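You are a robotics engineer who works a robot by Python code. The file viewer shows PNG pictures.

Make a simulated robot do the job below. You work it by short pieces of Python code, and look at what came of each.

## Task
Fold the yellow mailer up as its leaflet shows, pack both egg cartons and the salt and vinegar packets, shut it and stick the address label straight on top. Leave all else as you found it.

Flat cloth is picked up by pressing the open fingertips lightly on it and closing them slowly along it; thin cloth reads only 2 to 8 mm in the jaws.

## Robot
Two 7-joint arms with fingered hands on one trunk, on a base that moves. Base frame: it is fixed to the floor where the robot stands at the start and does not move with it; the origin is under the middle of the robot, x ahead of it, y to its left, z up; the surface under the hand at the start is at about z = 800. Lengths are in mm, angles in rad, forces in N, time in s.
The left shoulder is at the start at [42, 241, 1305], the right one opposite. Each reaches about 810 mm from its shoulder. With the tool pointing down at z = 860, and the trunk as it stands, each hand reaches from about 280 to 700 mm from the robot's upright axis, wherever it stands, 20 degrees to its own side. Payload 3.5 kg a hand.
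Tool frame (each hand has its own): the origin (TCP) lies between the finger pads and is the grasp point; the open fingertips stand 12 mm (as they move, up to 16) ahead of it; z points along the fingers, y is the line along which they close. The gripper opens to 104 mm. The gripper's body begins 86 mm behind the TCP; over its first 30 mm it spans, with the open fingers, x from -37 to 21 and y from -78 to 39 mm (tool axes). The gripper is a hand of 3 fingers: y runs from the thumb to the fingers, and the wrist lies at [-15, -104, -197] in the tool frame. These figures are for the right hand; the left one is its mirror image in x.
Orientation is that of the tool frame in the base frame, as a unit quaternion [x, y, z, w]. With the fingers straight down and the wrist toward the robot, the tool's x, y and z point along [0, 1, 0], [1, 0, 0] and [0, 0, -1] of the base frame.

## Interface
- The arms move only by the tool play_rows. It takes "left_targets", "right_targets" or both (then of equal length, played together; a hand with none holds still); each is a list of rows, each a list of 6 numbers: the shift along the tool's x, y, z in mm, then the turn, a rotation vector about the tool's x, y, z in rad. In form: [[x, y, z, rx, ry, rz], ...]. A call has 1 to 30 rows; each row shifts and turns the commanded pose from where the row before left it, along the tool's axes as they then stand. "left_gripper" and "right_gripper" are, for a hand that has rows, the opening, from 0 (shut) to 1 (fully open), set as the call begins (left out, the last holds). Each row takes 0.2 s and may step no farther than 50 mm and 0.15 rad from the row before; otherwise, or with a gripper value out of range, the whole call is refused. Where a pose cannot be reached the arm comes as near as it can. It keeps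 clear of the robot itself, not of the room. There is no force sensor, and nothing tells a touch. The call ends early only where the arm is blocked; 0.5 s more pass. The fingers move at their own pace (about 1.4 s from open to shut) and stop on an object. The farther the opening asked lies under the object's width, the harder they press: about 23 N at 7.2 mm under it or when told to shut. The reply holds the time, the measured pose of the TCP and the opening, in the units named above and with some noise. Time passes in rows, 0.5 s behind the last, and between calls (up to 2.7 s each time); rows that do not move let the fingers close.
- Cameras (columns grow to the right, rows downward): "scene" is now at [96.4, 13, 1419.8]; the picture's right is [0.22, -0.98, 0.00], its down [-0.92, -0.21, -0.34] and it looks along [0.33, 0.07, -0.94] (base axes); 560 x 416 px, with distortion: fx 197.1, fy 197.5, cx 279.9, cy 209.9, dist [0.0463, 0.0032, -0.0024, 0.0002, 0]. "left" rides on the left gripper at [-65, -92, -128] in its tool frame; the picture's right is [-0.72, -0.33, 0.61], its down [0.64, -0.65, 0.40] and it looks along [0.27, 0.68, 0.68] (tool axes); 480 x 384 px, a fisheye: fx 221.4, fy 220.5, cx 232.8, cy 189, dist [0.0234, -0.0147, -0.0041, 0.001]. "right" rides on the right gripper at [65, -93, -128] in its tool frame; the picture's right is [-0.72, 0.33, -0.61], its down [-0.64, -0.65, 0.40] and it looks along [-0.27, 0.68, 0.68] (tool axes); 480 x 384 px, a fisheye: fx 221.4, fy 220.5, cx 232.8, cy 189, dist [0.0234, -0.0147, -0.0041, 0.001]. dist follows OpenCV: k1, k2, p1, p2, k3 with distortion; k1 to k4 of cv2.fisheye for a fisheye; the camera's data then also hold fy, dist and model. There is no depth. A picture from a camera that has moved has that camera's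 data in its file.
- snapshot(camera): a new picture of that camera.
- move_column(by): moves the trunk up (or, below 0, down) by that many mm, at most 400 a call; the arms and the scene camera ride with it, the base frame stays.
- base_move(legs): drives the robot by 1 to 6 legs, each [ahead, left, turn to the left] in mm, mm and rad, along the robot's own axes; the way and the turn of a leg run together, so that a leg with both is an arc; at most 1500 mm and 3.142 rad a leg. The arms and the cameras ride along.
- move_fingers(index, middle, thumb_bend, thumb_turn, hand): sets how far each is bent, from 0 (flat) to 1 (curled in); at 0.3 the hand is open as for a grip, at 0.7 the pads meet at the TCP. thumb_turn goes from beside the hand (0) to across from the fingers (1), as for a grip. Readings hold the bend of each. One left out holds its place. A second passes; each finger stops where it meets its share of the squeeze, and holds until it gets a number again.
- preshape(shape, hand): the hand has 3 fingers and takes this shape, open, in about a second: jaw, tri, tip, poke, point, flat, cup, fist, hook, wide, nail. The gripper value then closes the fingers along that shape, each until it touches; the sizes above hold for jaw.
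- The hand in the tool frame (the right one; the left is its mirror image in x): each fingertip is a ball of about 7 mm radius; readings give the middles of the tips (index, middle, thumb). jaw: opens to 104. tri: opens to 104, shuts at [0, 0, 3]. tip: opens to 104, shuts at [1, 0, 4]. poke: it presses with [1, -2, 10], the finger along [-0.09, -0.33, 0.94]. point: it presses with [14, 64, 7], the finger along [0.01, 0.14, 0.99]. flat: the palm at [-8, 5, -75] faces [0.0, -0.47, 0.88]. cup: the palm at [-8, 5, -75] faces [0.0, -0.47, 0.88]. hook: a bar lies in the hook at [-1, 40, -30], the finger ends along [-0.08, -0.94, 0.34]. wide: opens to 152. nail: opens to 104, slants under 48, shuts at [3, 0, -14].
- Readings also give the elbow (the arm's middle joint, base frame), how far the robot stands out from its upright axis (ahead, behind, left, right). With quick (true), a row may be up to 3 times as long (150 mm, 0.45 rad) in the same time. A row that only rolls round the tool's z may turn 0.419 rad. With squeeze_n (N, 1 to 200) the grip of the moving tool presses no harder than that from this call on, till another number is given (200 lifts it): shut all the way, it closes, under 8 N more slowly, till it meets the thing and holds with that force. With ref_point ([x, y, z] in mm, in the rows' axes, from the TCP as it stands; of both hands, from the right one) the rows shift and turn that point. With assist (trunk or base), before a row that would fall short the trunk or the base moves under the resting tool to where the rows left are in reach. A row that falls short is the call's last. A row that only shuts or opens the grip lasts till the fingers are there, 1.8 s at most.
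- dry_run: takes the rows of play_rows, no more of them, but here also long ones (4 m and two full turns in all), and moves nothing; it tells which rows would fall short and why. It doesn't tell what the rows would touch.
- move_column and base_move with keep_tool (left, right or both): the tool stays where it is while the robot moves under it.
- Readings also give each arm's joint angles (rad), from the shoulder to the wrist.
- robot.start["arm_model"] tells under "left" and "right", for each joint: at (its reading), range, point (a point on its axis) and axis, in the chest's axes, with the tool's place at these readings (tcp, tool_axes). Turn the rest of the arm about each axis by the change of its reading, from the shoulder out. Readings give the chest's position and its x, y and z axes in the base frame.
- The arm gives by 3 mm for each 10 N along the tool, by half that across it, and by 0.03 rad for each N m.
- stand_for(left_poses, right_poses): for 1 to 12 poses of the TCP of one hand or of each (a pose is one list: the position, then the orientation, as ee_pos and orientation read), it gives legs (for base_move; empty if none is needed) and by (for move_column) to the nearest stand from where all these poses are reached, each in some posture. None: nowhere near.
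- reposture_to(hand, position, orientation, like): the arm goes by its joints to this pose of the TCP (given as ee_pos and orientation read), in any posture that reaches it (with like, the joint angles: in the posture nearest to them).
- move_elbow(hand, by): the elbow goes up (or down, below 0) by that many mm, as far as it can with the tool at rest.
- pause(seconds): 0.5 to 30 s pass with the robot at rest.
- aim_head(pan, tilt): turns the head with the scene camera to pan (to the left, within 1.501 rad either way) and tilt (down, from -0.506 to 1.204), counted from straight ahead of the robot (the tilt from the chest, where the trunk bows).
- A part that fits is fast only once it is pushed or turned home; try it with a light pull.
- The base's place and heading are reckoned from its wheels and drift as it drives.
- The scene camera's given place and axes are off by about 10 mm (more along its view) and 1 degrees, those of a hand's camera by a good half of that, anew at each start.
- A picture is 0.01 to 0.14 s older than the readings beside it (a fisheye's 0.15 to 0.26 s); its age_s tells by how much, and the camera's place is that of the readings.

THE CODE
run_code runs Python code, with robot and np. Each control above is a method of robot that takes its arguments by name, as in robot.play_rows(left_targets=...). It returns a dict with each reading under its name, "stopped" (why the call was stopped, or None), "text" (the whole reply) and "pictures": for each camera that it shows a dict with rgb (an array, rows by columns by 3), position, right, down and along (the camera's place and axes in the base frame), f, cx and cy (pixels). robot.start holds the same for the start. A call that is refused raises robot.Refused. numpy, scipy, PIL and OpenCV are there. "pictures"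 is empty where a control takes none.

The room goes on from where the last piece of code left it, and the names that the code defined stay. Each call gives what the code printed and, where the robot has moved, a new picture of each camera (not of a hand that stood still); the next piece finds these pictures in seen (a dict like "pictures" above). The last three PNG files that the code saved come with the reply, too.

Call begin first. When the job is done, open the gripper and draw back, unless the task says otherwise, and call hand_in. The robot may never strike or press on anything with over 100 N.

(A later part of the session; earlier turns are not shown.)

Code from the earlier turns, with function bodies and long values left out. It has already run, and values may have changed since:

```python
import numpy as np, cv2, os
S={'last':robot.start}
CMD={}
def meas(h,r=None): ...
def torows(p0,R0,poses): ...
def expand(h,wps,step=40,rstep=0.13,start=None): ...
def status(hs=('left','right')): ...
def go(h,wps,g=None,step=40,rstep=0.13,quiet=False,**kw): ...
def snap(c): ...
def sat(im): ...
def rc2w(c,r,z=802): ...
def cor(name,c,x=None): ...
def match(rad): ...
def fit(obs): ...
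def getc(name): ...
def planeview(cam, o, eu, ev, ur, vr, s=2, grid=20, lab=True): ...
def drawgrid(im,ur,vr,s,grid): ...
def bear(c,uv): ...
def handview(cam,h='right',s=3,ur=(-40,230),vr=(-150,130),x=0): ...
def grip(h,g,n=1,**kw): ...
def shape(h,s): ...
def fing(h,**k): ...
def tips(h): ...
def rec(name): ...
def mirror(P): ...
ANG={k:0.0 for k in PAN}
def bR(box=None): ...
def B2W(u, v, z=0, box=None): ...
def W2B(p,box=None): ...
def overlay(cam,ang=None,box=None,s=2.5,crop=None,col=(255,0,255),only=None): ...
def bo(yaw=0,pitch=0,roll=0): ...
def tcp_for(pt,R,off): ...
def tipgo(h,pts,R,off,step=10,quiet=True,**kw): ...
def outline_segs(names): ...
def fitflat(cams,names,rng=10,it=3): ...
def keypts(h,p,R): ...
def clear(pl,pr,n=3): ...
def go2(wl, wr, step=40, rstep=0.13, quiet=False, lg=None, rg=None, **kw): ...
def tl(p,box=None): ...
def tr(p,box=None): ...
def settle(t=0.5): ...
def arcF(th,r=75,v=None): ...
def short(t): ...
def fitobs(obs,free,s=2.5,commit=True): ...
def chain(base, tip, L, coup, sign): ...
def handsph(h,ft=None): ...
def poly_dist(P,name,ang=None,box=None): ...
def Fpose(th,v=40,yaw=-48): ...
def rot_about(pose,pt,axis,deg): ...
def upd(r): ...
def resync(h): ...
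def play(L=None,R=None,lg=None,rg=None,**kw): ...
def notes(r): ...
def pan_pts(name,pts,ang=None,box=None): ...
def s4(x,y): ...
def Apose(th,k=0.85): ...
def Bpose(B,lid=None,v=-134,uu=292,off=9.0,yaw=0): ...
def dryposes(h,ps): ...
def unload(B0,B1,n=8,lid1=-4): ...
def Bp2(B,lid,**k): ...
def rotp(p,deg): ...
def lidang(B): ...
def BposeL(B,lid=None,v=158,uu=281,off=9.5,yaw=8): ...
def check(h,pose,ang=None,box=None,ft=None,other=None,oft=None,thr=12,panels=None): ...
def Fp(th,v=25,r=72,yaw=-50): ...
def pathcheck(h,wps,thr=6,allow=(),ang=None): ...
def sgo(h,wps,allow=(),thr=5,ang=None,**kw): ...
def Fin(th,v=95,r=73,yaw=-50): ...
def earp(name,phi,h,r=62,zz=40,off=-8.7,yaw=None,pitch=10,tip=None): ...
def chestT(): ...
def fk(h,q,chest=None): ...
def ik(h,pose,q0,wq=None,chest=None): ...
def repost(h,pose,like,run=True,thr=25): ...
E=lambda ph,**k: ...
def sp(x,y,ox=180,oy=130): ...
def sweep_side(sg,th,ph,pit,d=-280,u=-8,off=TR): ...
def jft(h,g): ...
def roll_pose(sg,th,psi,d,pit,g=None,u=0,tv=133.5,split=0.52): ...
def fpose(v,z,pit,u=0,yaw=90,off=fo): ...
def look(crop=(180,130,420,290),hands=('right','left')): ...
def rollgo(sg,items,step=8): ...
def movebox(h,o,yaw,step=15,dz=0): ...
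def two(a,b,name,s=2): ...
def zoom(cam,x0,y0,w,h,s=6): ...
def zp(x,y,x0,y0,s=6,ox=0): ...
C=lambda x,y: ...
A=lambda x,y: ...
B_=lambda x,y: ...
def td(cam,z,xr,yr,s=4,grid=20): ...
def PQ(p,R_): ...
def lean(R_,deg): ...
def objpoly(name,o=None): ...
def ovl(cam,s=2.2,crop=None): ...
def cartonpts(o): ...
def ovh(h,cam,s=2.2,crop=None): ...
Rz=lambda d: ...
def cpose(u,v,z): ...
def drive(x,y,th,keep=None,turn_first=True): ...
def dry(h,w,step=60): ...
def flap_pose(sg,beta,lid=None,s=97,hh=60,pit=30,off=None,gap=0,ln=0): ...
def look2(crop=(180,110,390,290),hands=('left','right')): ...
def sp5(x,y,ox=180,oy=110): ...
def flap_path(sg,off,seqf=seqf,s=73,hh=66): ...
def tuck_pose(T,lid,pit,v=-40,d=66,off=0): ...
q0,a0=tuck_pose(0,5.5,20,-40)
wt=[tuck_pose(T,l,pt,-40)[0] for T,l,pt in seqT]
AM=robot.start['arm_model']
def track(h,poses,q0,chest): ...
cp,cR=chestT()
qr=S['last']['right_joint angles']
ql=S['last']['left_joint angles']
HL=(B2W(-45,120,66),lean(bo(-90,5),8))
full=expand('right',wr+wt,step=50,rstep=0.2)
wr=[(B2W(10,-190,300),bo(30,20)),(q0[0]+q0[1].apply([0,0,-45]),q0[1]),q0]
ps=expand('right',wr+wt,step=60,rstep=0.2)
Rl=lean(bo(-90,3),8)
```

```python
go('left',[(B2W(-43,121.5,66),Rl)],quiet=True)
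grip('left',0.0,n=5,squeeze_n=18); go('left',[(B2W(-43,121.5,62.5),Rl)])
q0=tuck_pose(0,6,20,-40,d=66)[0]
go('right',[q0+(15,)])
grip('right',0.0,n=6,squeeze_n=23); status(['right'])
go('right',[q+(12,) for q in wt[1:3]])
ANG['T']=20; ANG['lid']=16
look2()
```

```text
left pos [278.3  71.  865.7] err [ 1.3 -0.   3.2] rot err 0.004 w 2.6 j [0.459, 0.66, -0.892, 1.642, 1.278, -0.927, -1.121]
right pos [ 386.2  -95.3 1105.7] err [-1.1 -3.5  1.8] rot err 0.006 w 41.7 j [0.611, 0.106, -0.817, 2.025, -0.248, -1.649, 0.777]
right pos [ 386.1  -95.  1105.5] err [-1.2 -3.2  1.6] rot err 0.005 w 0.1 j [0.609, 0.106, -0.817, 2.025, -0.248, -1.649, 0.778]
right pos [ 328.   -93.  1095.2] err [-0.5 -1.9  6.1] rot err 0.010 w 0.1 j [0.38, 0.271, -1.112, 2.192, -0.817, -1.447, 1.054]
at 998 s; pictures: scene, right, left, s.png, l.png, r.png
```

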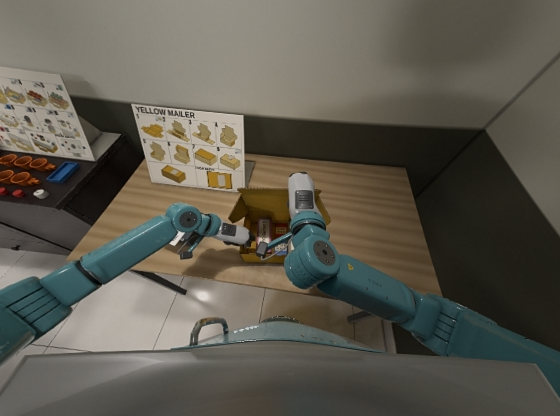

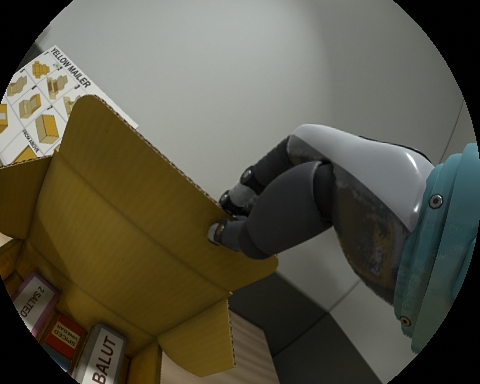

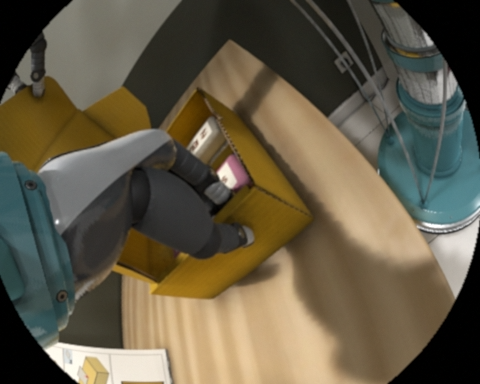

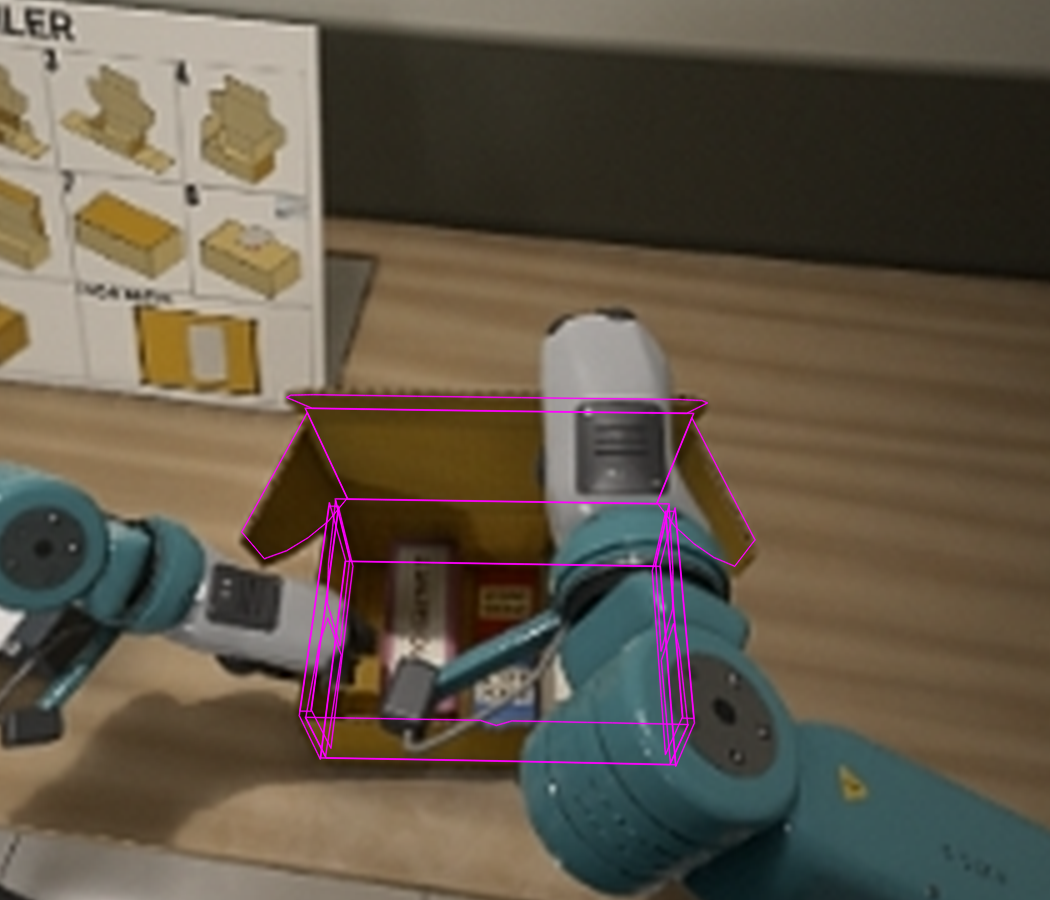

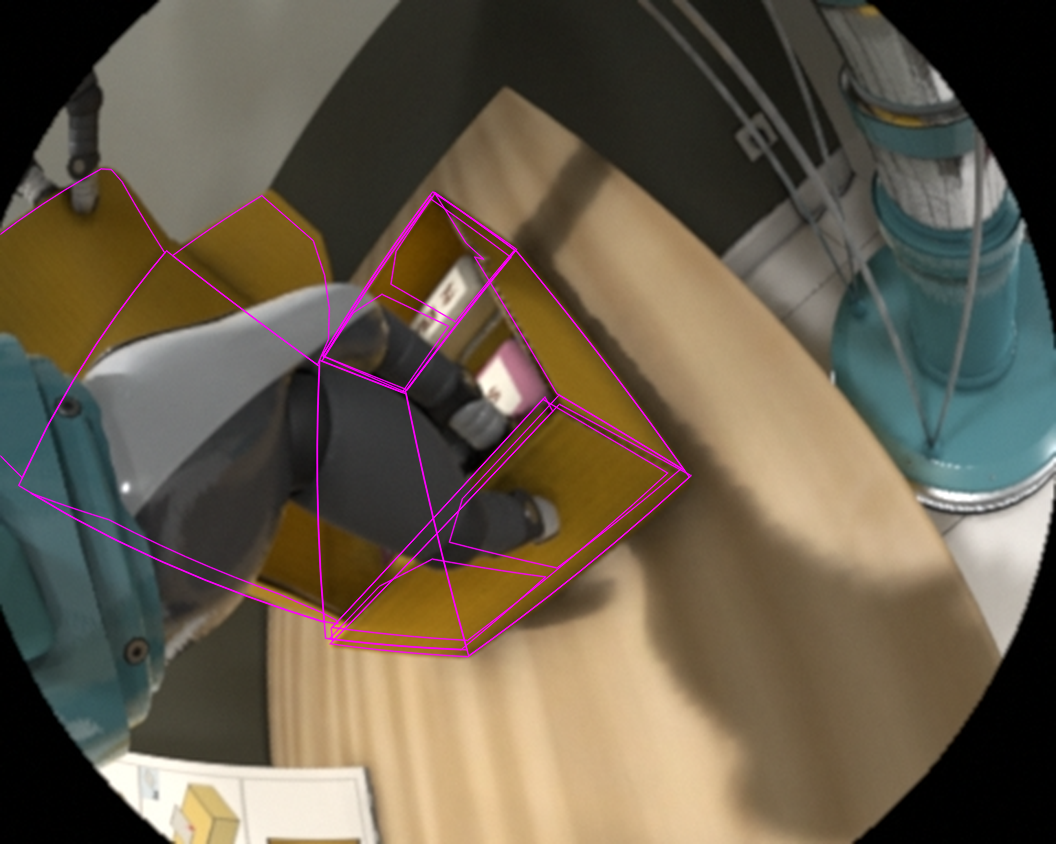

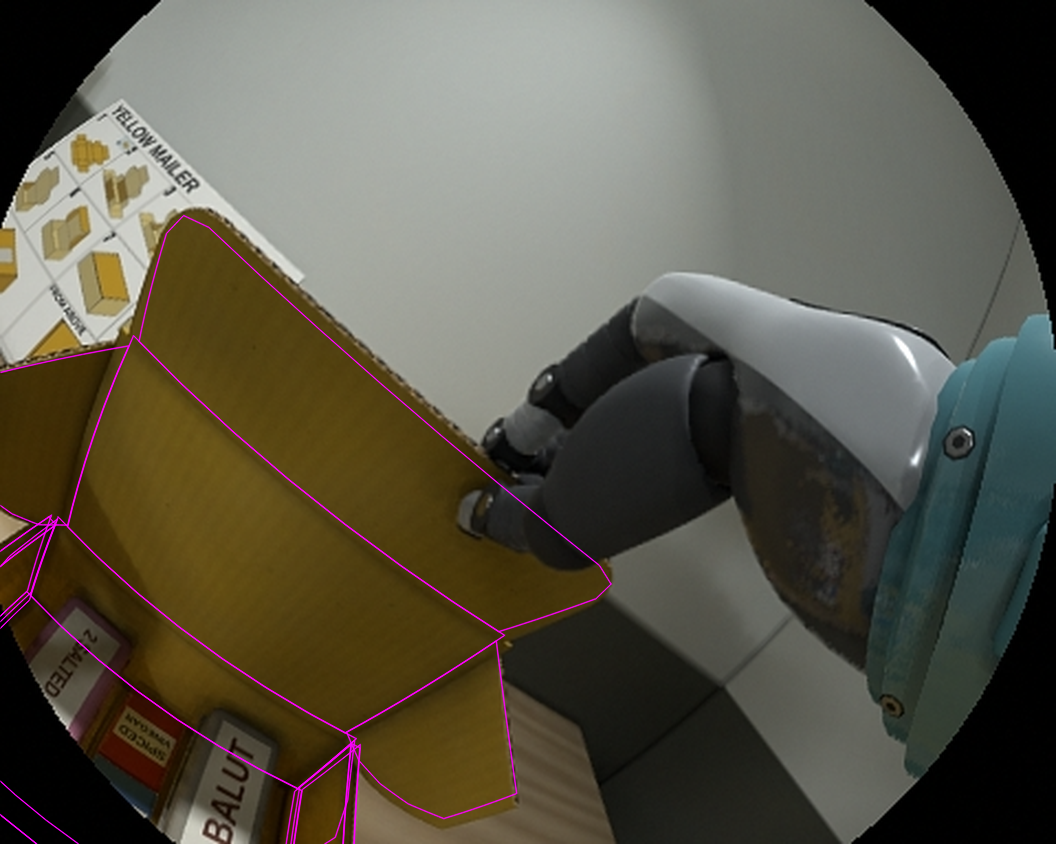

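```python
go('right',[q+(8,) for q in wt[3:5]])
print(S['last']['right_fingertips'])
ANG['T']=50; ANG['lid']=14
look2()
```

```text
right pos [ 308.5  -92.2 1073.3] err [-3.7 -1.3  6.6] rot err 0.010 w 0.1 j [0.29, 0.344, -1.262, 2.012, -1.319, -1.316, 1.426]
[[5.9, 3.0, 4.4], [-11.7, 3.0, 2.9], [0.6, -8.3, 1.9]]
at 1000 s; pictures: scene, right, s.png, l.png, r.png
```

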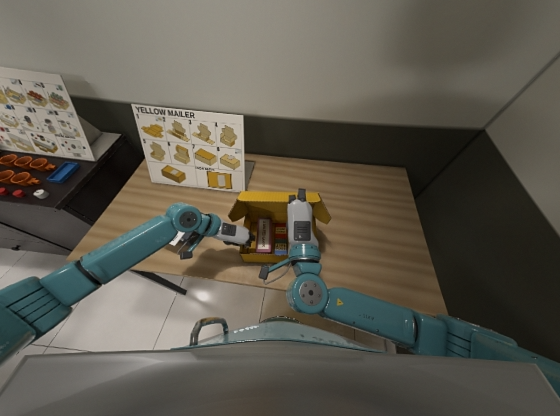

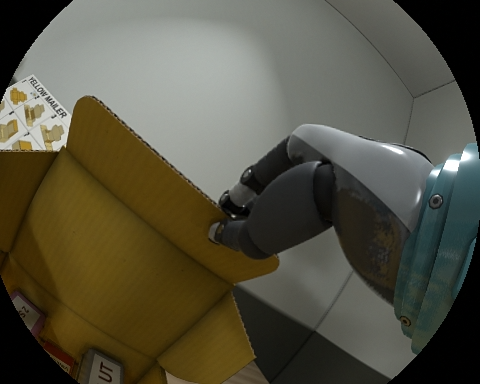

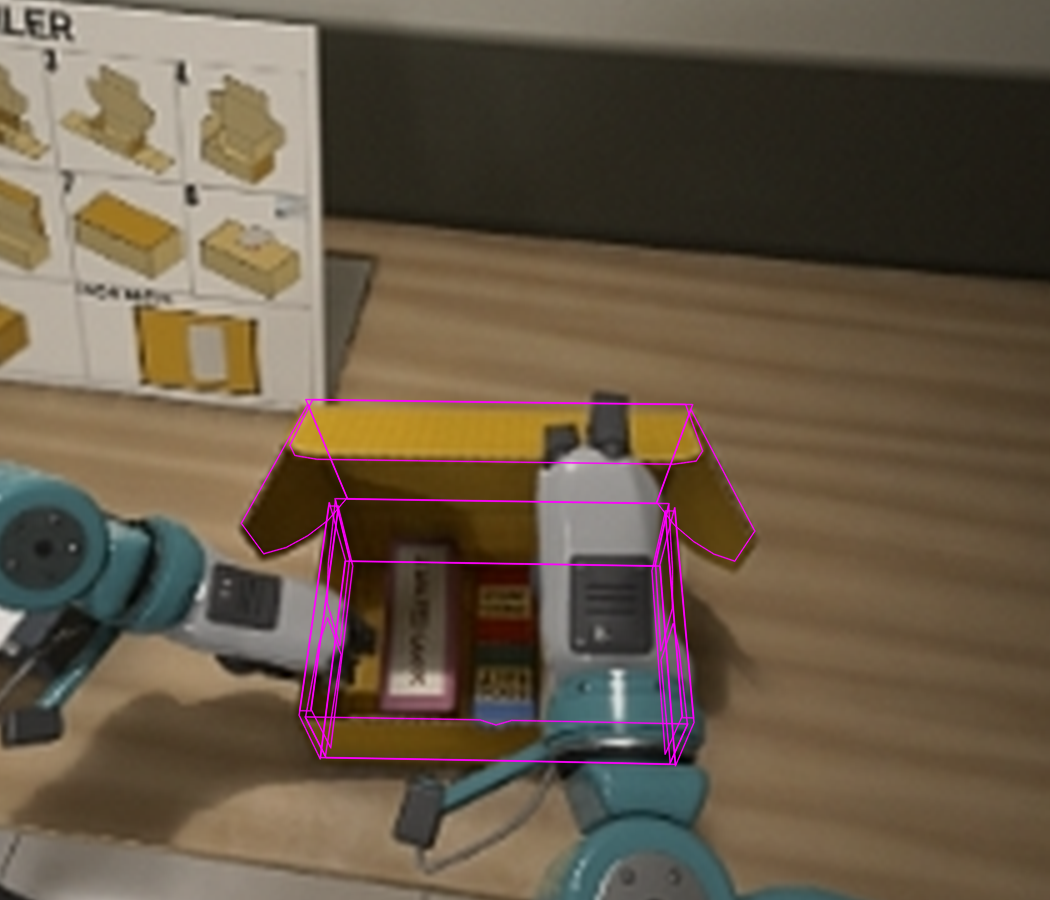

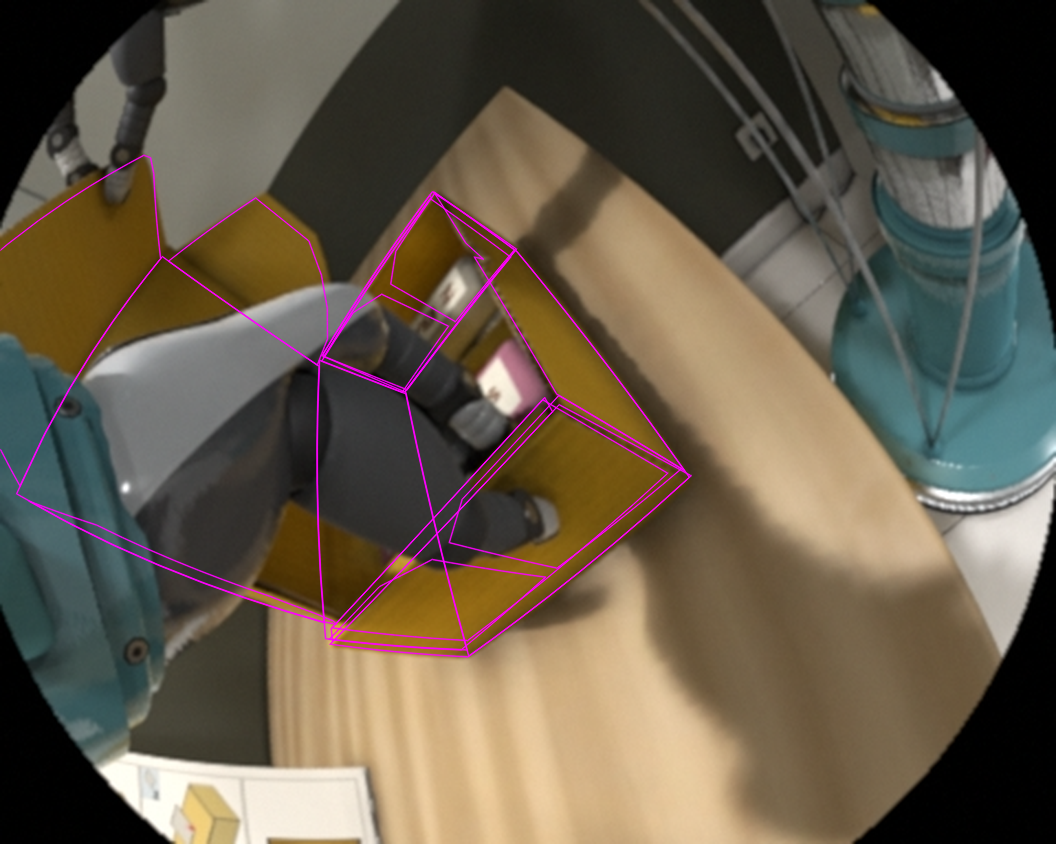

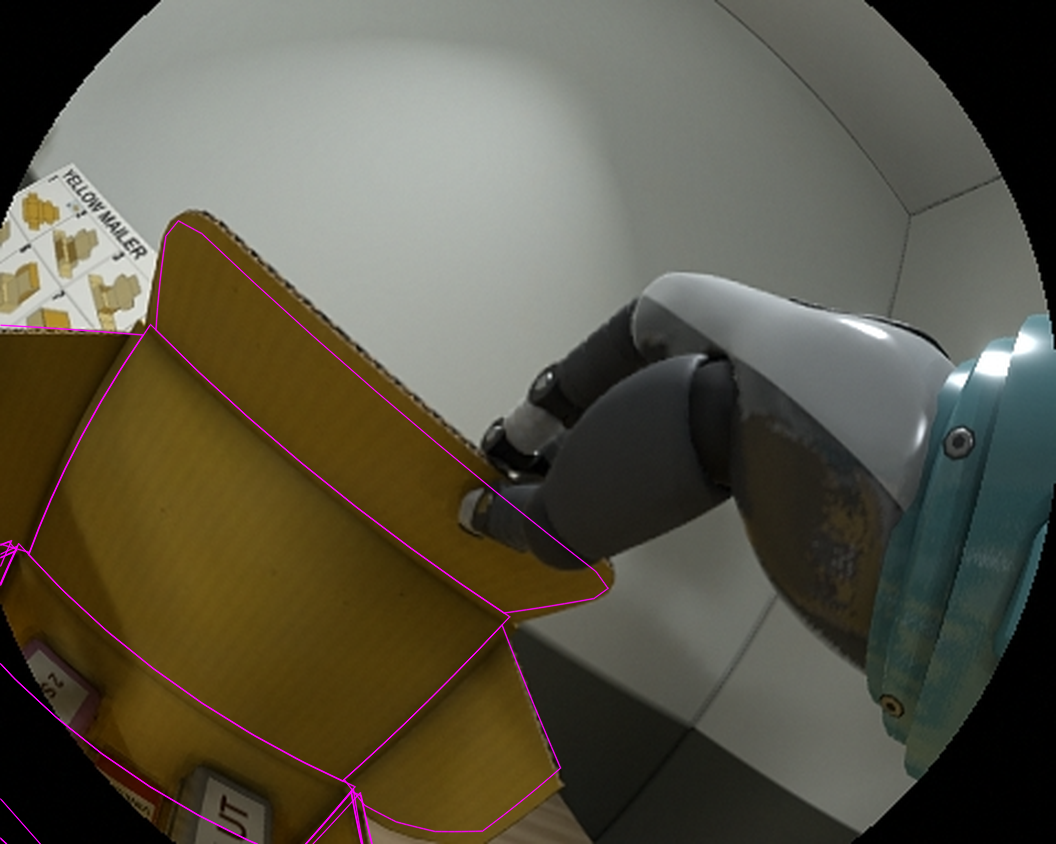

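```python
print(pathcheck('right',wt[5:],thr=15,allow=('-T',)))
go('right',[q+(8,) for q in wt[5:]])
print(S['last']['right_fingertips'])
ANG['T']=96; ANG['lid']=13
look2()
```

```text
{}
right pos [ 310.6  -91.1 1021.4] err [-2.6 -0.2  7.2] rot err 0.028 w 0.1 j [0.335, 0.236, -1.391, 1.361, -1.871, -1.534, 2.04]
[[4.7, 1.9, 3.8], [-11.6, 3.8, 3.1], [0.1, -11.4, 2.6]]
at 1002 s; pictures: scene, right, s.png, l.png, r.png
```

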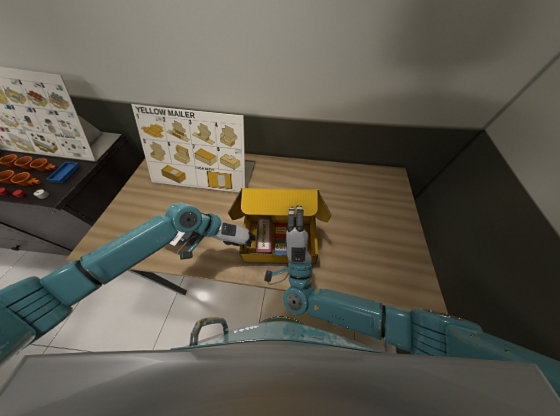

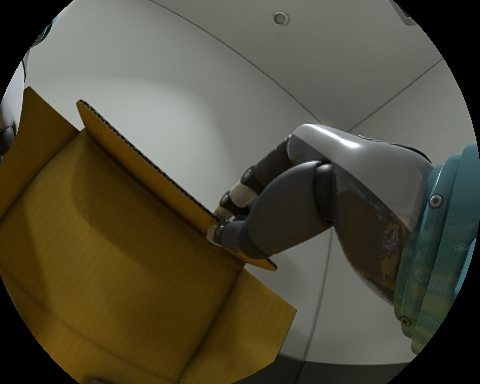

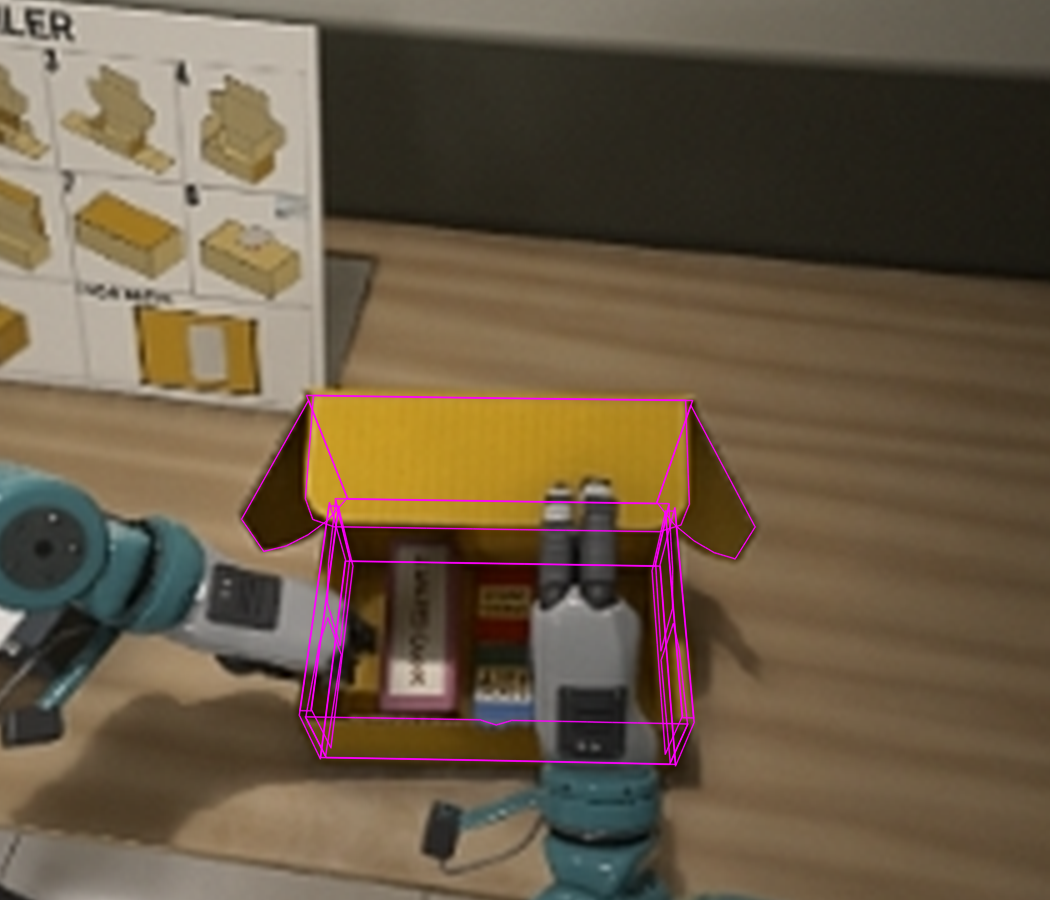

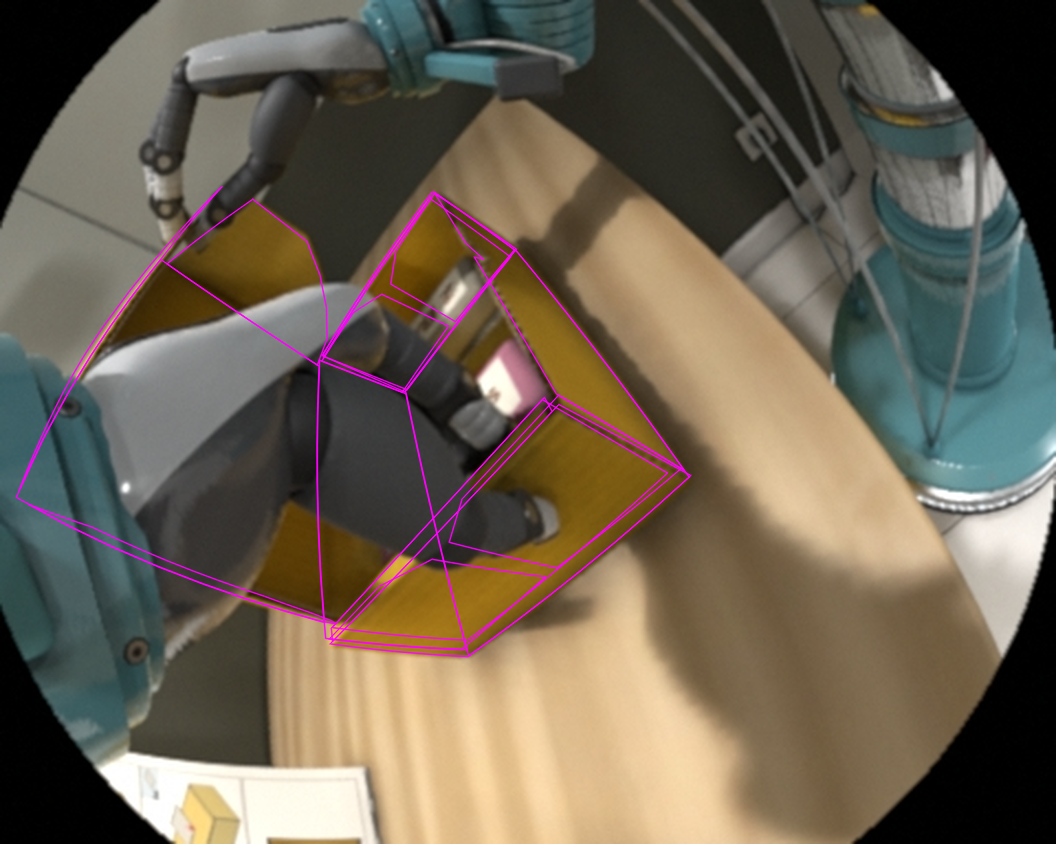

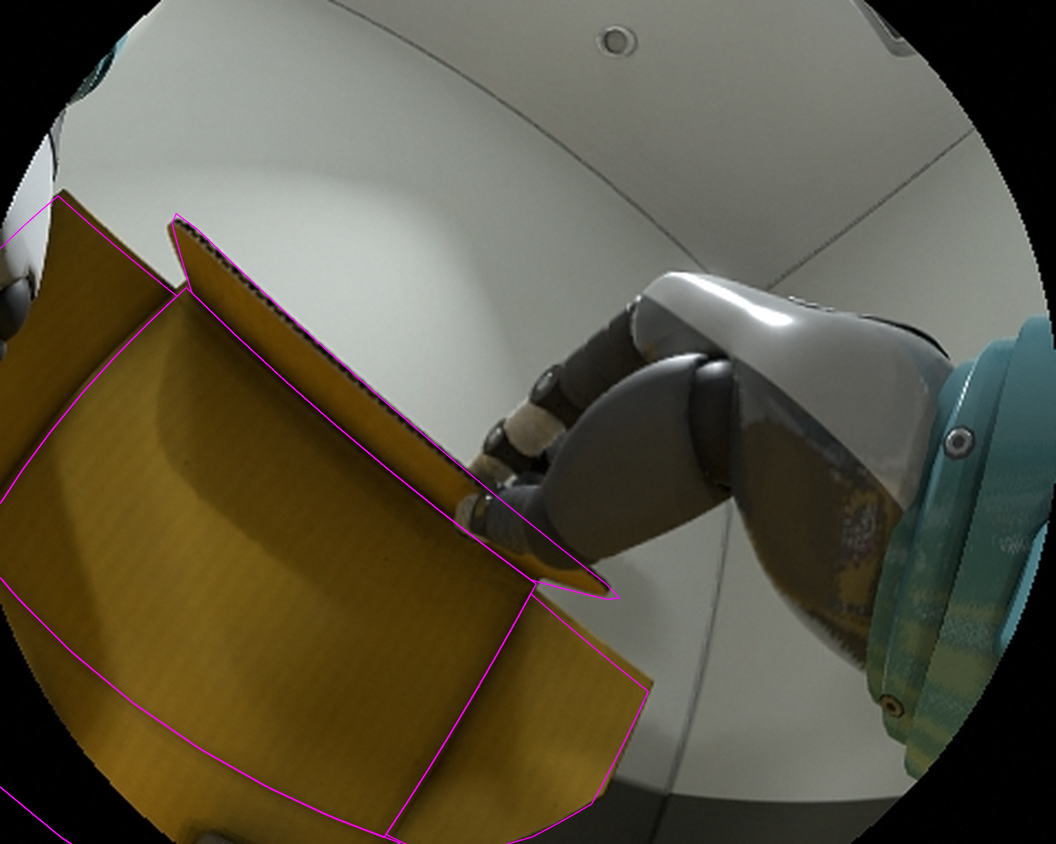

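```python
go('right',[tuck_pose(106,12,88,-40)[0]+(8,)])
go('right',[tuck_pose(T,l,pt,-40)[0]+(10,) for T,l,pt in [(95,11,83),(82,9,76),(71,7,68)]])
grip('right',0.45,n=4)
p,R_=CMD['right']
ANG['T']=71; ANG['lid']=6
go('right',[(p+R_.apply([0,0,-45]),R_)])
look2()
```

```text
right pos [ 312.7  -90.6 1015.2] err [-3.2  0.4  7.4] rot err 0.031 w 0.1 j [0.351, 0.199, -1.398, 1.251, -1.911, -1.585, 2.107]
right pos [ 323.3  -92.8 1055.3] err [-1.5 -1.7  0.9] rot err 0.009 w 0.1 j [0.311, 0.333, -1.29, 1.82, -1.503, -1.307, 1.642]
right pos [ 281.9  -94.4 1072.2] err [-1.2 -3.8  1. ] rot err 0.004 w 44.9 j [0.236, 0.361, -1.325, 1.96, -1.553, -1.349, 1.548]
at 1008 s; pictures: scene, right, s.png, l.png, r.png
```

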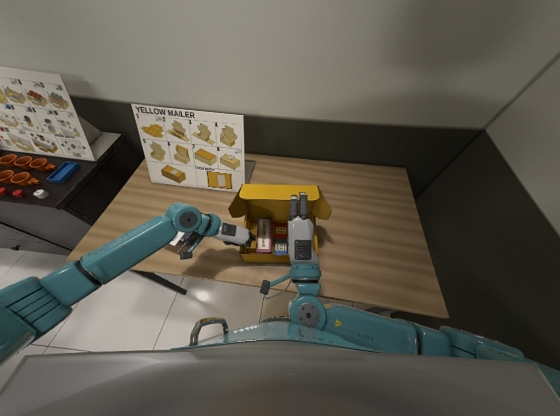

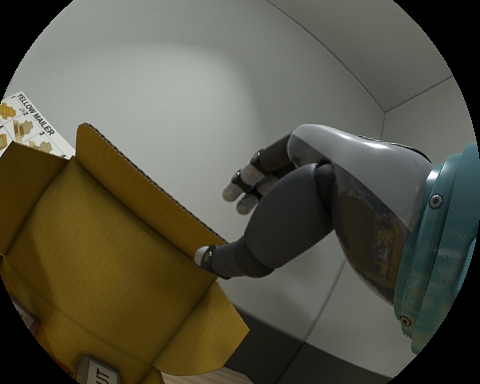

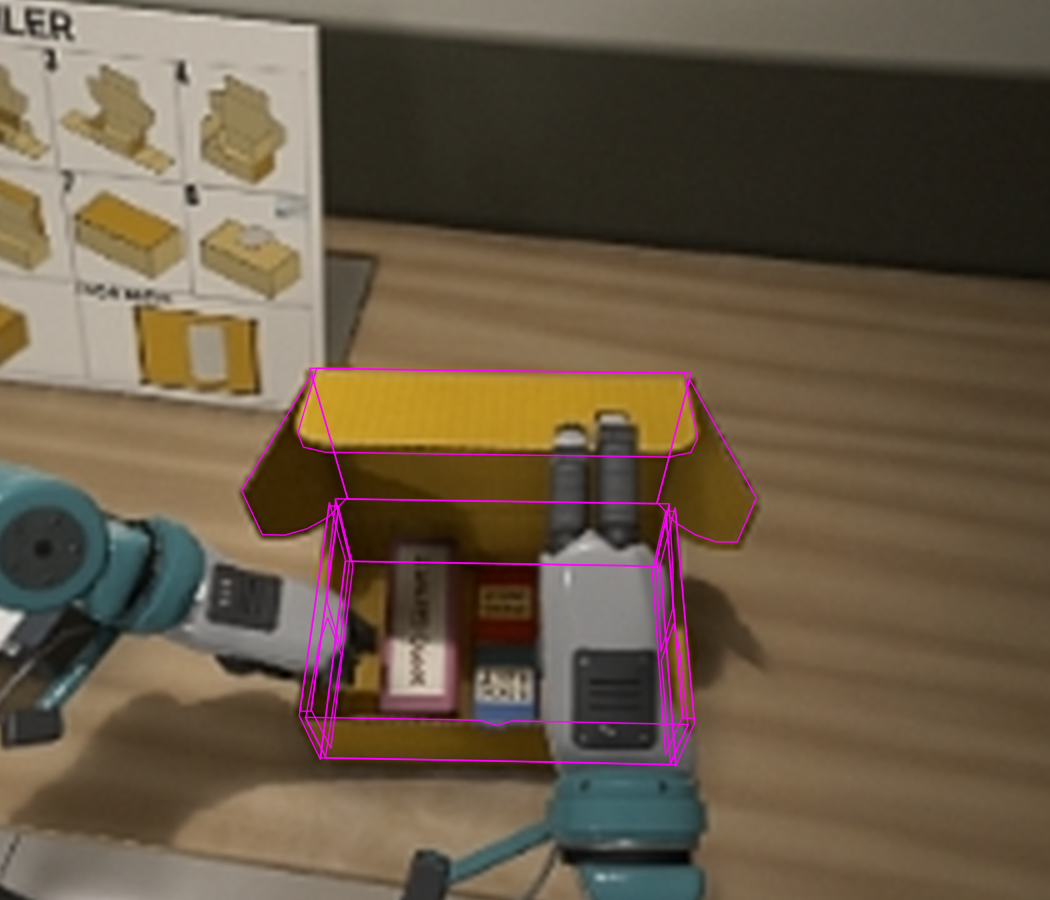

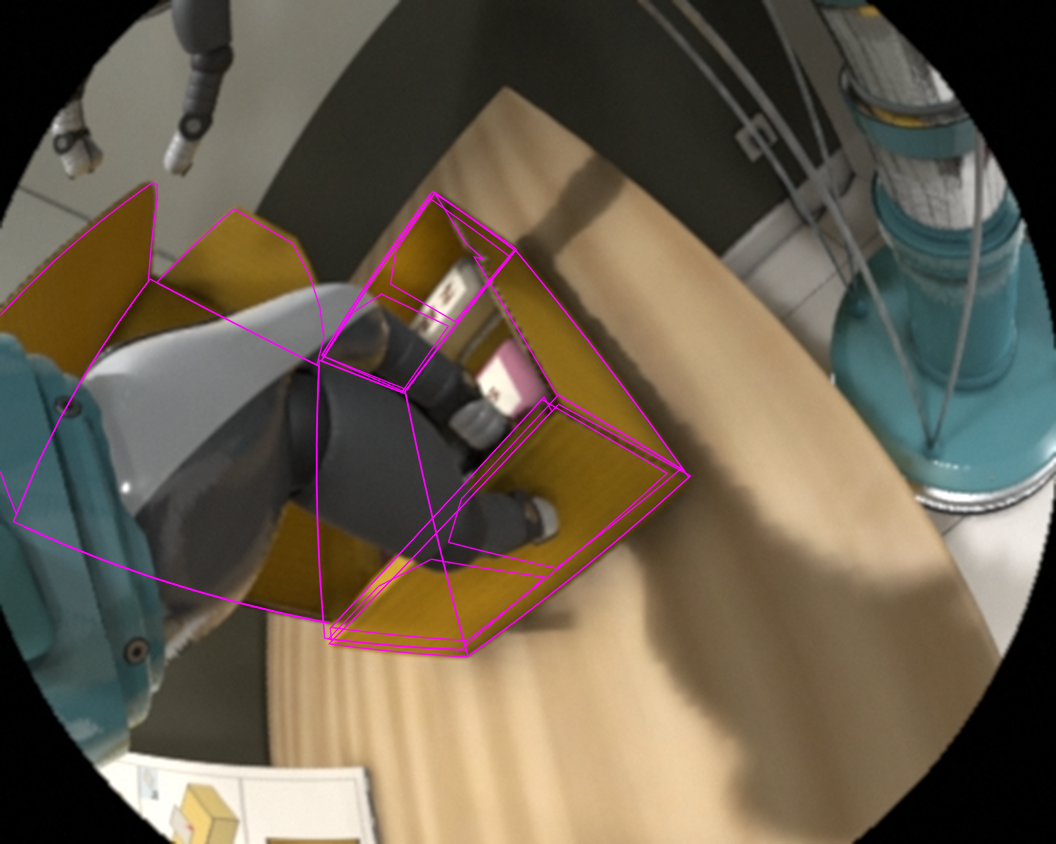

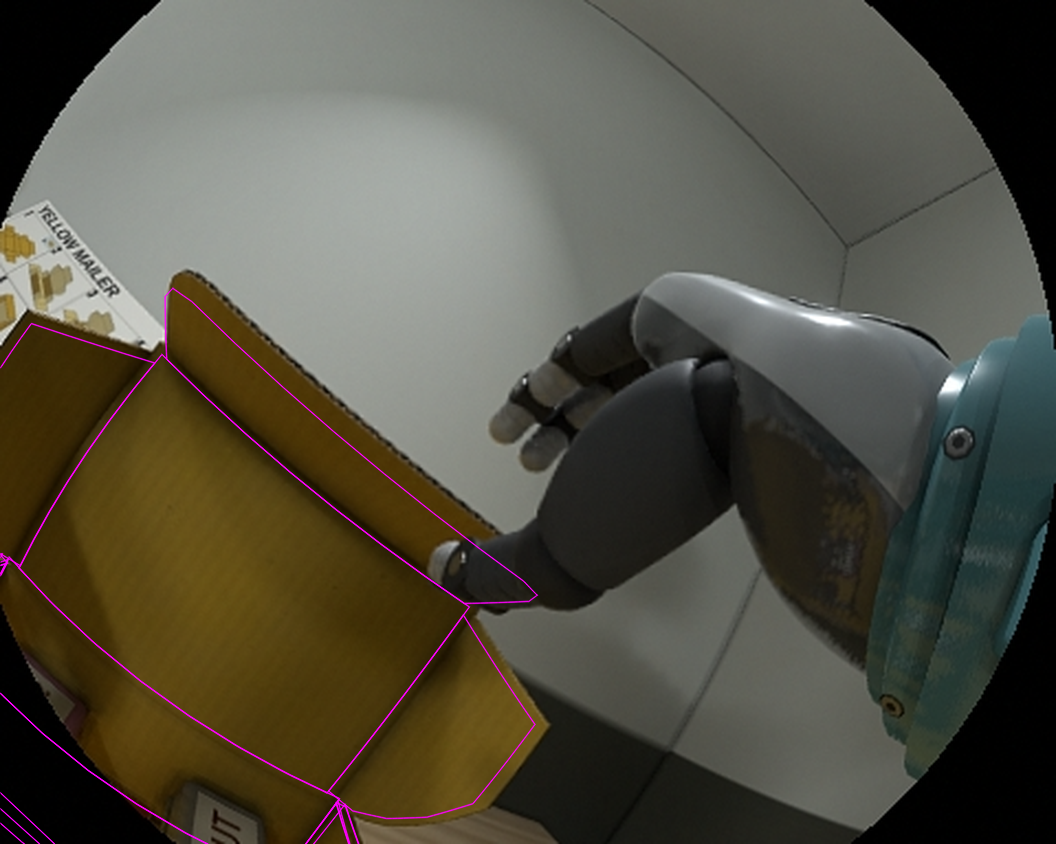

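```python
ANG['T']=68
sgo('right',[(B2W(-45,-130,280),bo(10,50)),(B2W(-10,-240,250),bo(50,30)),(B2W(20,-260,210),bo(90,30))])
go('left',[(B2W(-43,121.5,66),Rl)],quiet=True)
grip('left',0.3,n=3)
sgo('left',[(B2W(-47,120.5,115),Rl,20),(B2W(-50,200,170),bo(-90,15)),(B2W(10,260,210),bo(-90,30))],allow=('SL','bL','IL','eFL'))
shape('left','point'); shape('right','point')
CMD['left']=meas('left'); CMD['right']=meas('right')
print(tips('left') if False else S['last']['left_fingertips'],S['last']['right_fingertips'],S['last']['left_elbow'],S['last']['right_elbow'])
look2()
```

```text
right pos [ 335.  -311.6 1012.1] err [-0.3 -0.4  2.1] rot err 0.005 w 44.9 j [0.778, 0.915, -0.904, 1.213, -0.794, 1.323, 1.443]
left pos [ 332.7  208.9 1013.6] err [1.  0.  3.6] rot err 0.001 w 30.1 j [0.623, 0.808, -0.536, 1.192, 2.103, -1.497, -1.613]
[[-13.9, 62.0, 0.0], [10.0, -7.2, -57.1], [-17.5, 31.1, -26.5]] [[13.7, 66.5, -1.9], [-10.1, -8.1, -51.5], [17.6, 32.9, -26.4]] [71.8, 393.1, 1166.3] [78.3, -524.7, 1200.2]
at 1020 s; pictures: scene, right, left, s.png, l.png, r.png
```

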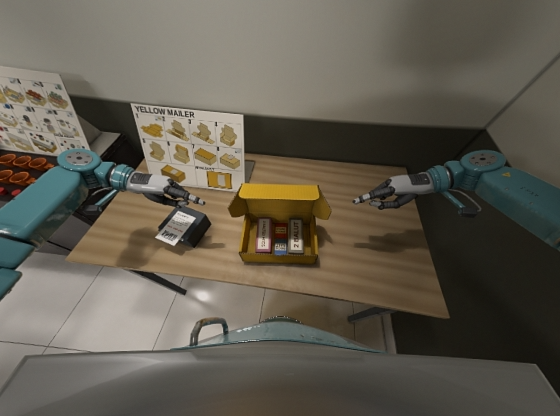

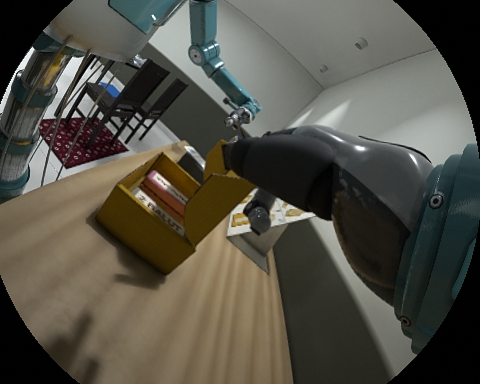

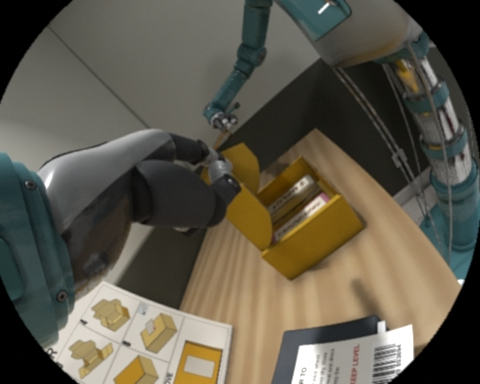

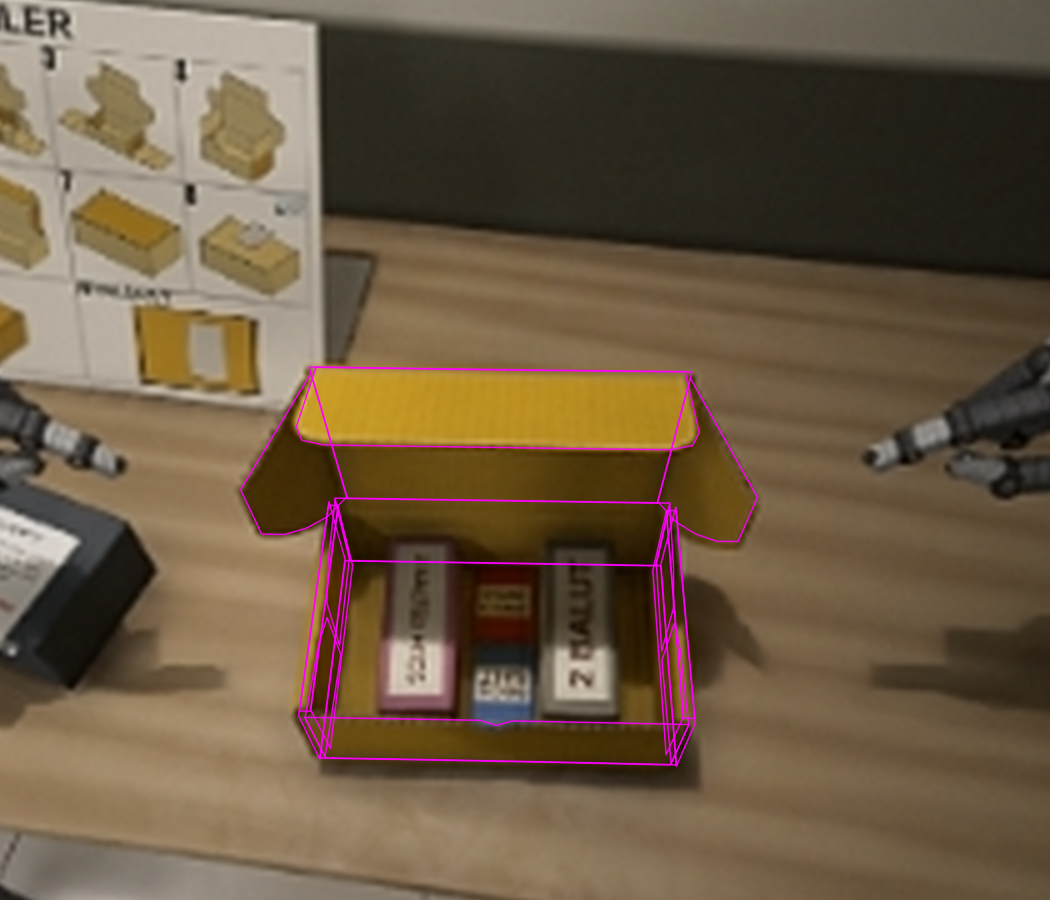

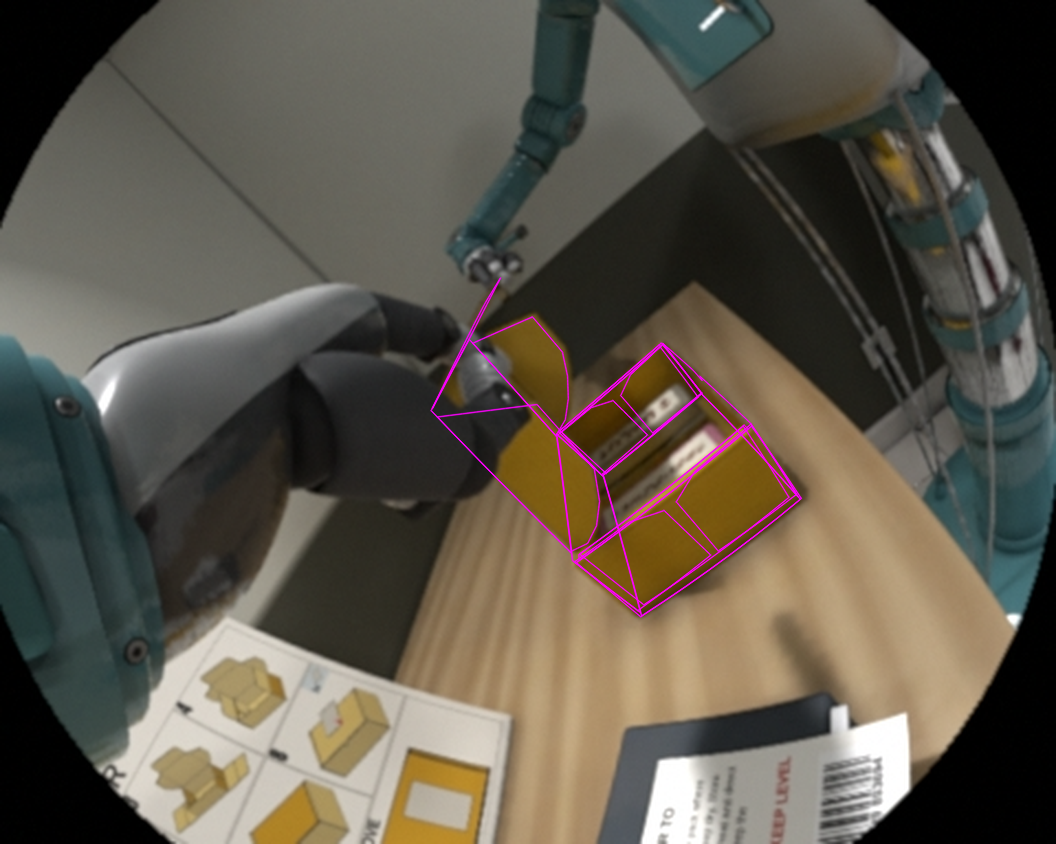

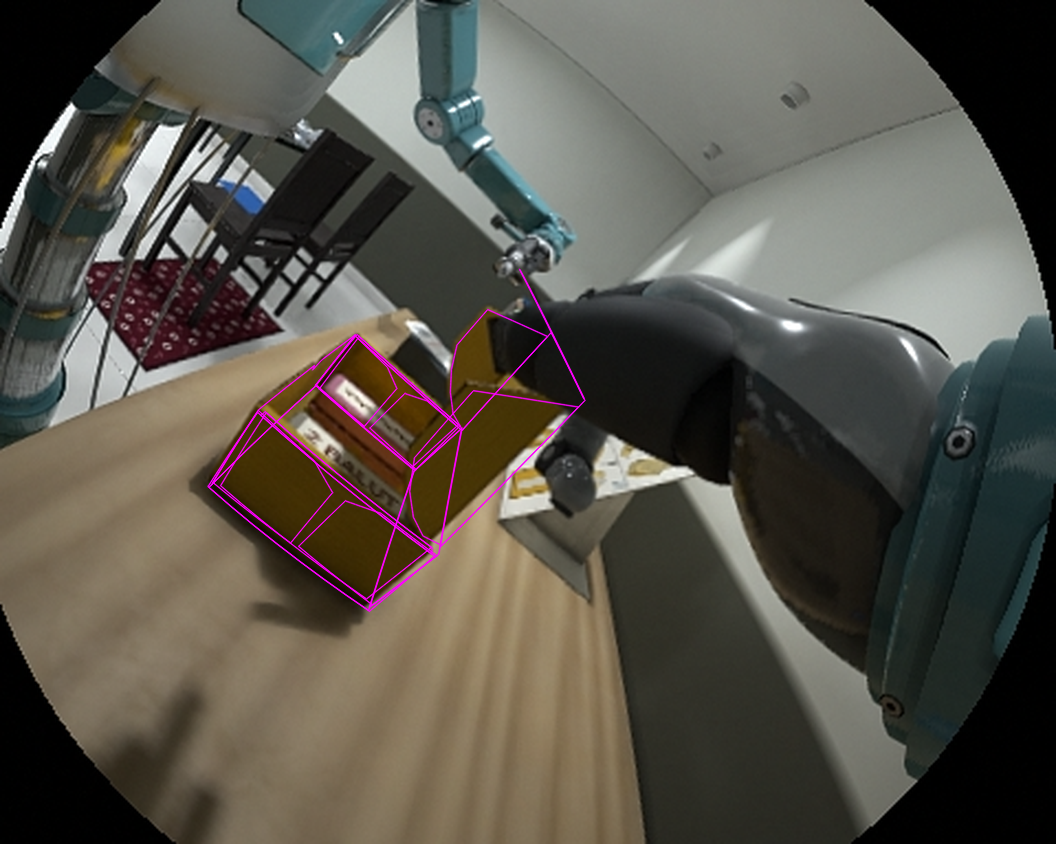

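```python
settle()
offL=np.array(S['last']['left_fingertips'][0]); offR=np.array(S['last']['right_fingertips'][0]); print(S['last']['left_fingertips'],S['last']['right_fingertips'])
sF,hF=114,43
def both(beta,lid,gap=0,pit=30,s=None,hh=None,gl=0,gr=0):
    s=s or sF; hh=hh or hF
    l,a,pl=flap_pose(1,beta,lid=lid,s=s,hh=hh,pit=pit,off=offL,gap=gap+gl)
    r,_,pr=flap_pose(-1,beta,lid=lid,s=s,hh=hh,pit=pit,off=offR,gap=gap+gr)
    a=dict(a); a['dR']=beta
    return l,r,a,pl
seqC=[(60,6,12),(60,6,0),(72,8,0),(84,9,0),(94,10,-1.5)]+[(94,l,-1.5) for l in (20,30,40,50,57,63)]
for b,l,g in seqC:
    L_,R_,a,pl=both(b,l,g)
    print(b,l,W2B(pl),check('left',L_,a,thr=9),check('right',R_,a,thr=9))
print(dry('left',[both(*q)[0] for q in seqC])); print(dry('right',[both(*q)[1] for q in seqC]))
```

```text
[[-13.9, 62.0, 0.0], [10.0, -7.2, -57.1], [-17.5, 31.1, -26.5]] [[14.1, 62.2, 0.2], [-10.1, -6.8, -56.8], [17.2, 31.3, -26.9]]
60 6 [ 48.7 150.2 197.5] {} {}
60 6 [ 42.7 139.8 197.1] {'idx3-dL': -0.2, 'idx2-dL': 3.7} {'idx3-dR': -0.2, 'idx2-dR': 4.0}
72 8 [ 33.6 132.3 195.1] {'idx3-dL': -0.2, 'idx2-dL': 4.0} {'idx3-dR': -0.2, 'idx2-dR': 4.2}
84 9 [ 28.1 123.8 193.8] {'idx3-dL': -0.2, 'idx2-dL': 3.8} {'idx3-dR': -0.2, 'idx2-dR': 4.0}
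94 10 [ 24.8 114.9 192.7] {'idx3-dL': -1.7, 'idx2-dL': 1.8} {'idx3-dR': -1.7, 'idx2-dR': 2.1}
94 20 [  7.  114.9 181. ] {'idx3-dL': -1.7, 'idx2-dL': 1.6} {'idx3-dR': -1.7, 'idx2-dR': 1.9}
94 30 [ -8.5 114.9 166.4] {'idx3-dL': -1.7, 'idx2-dL': 1.4} {'idx3-dR': -1.7, 'idx2-dR': 1.7}
94 40 [-21.1 114.9 149.4] {'idx3-dL': -1.7, 'idx2-dL': 1.3} {'idx3-dR': -1.7, 'idx2-dR': 1.5}
94 50 [-30.7 114.9 130.4] {'idx3-dL': -1.7, 'idx2-dL': 1.1} {'idx3-dR': -1.7, 'idx2-dR': 1.4}
94 57 [-35.3 114.9 116.2] {'idx3-dL': -1.7, 'idx2-dL': 1.1} {'idx3-dR': -1.7, 'idx2-dR': 1.3}
94 63 [-37.9 114.9 103.7] {'idx3-dL': -1.7, 'idx2-dL': 1.0} {'idx3-dR': -1.7, 'idx2-dR': 1.2}
ok
ok
at 1021 s; pictures: scene
```

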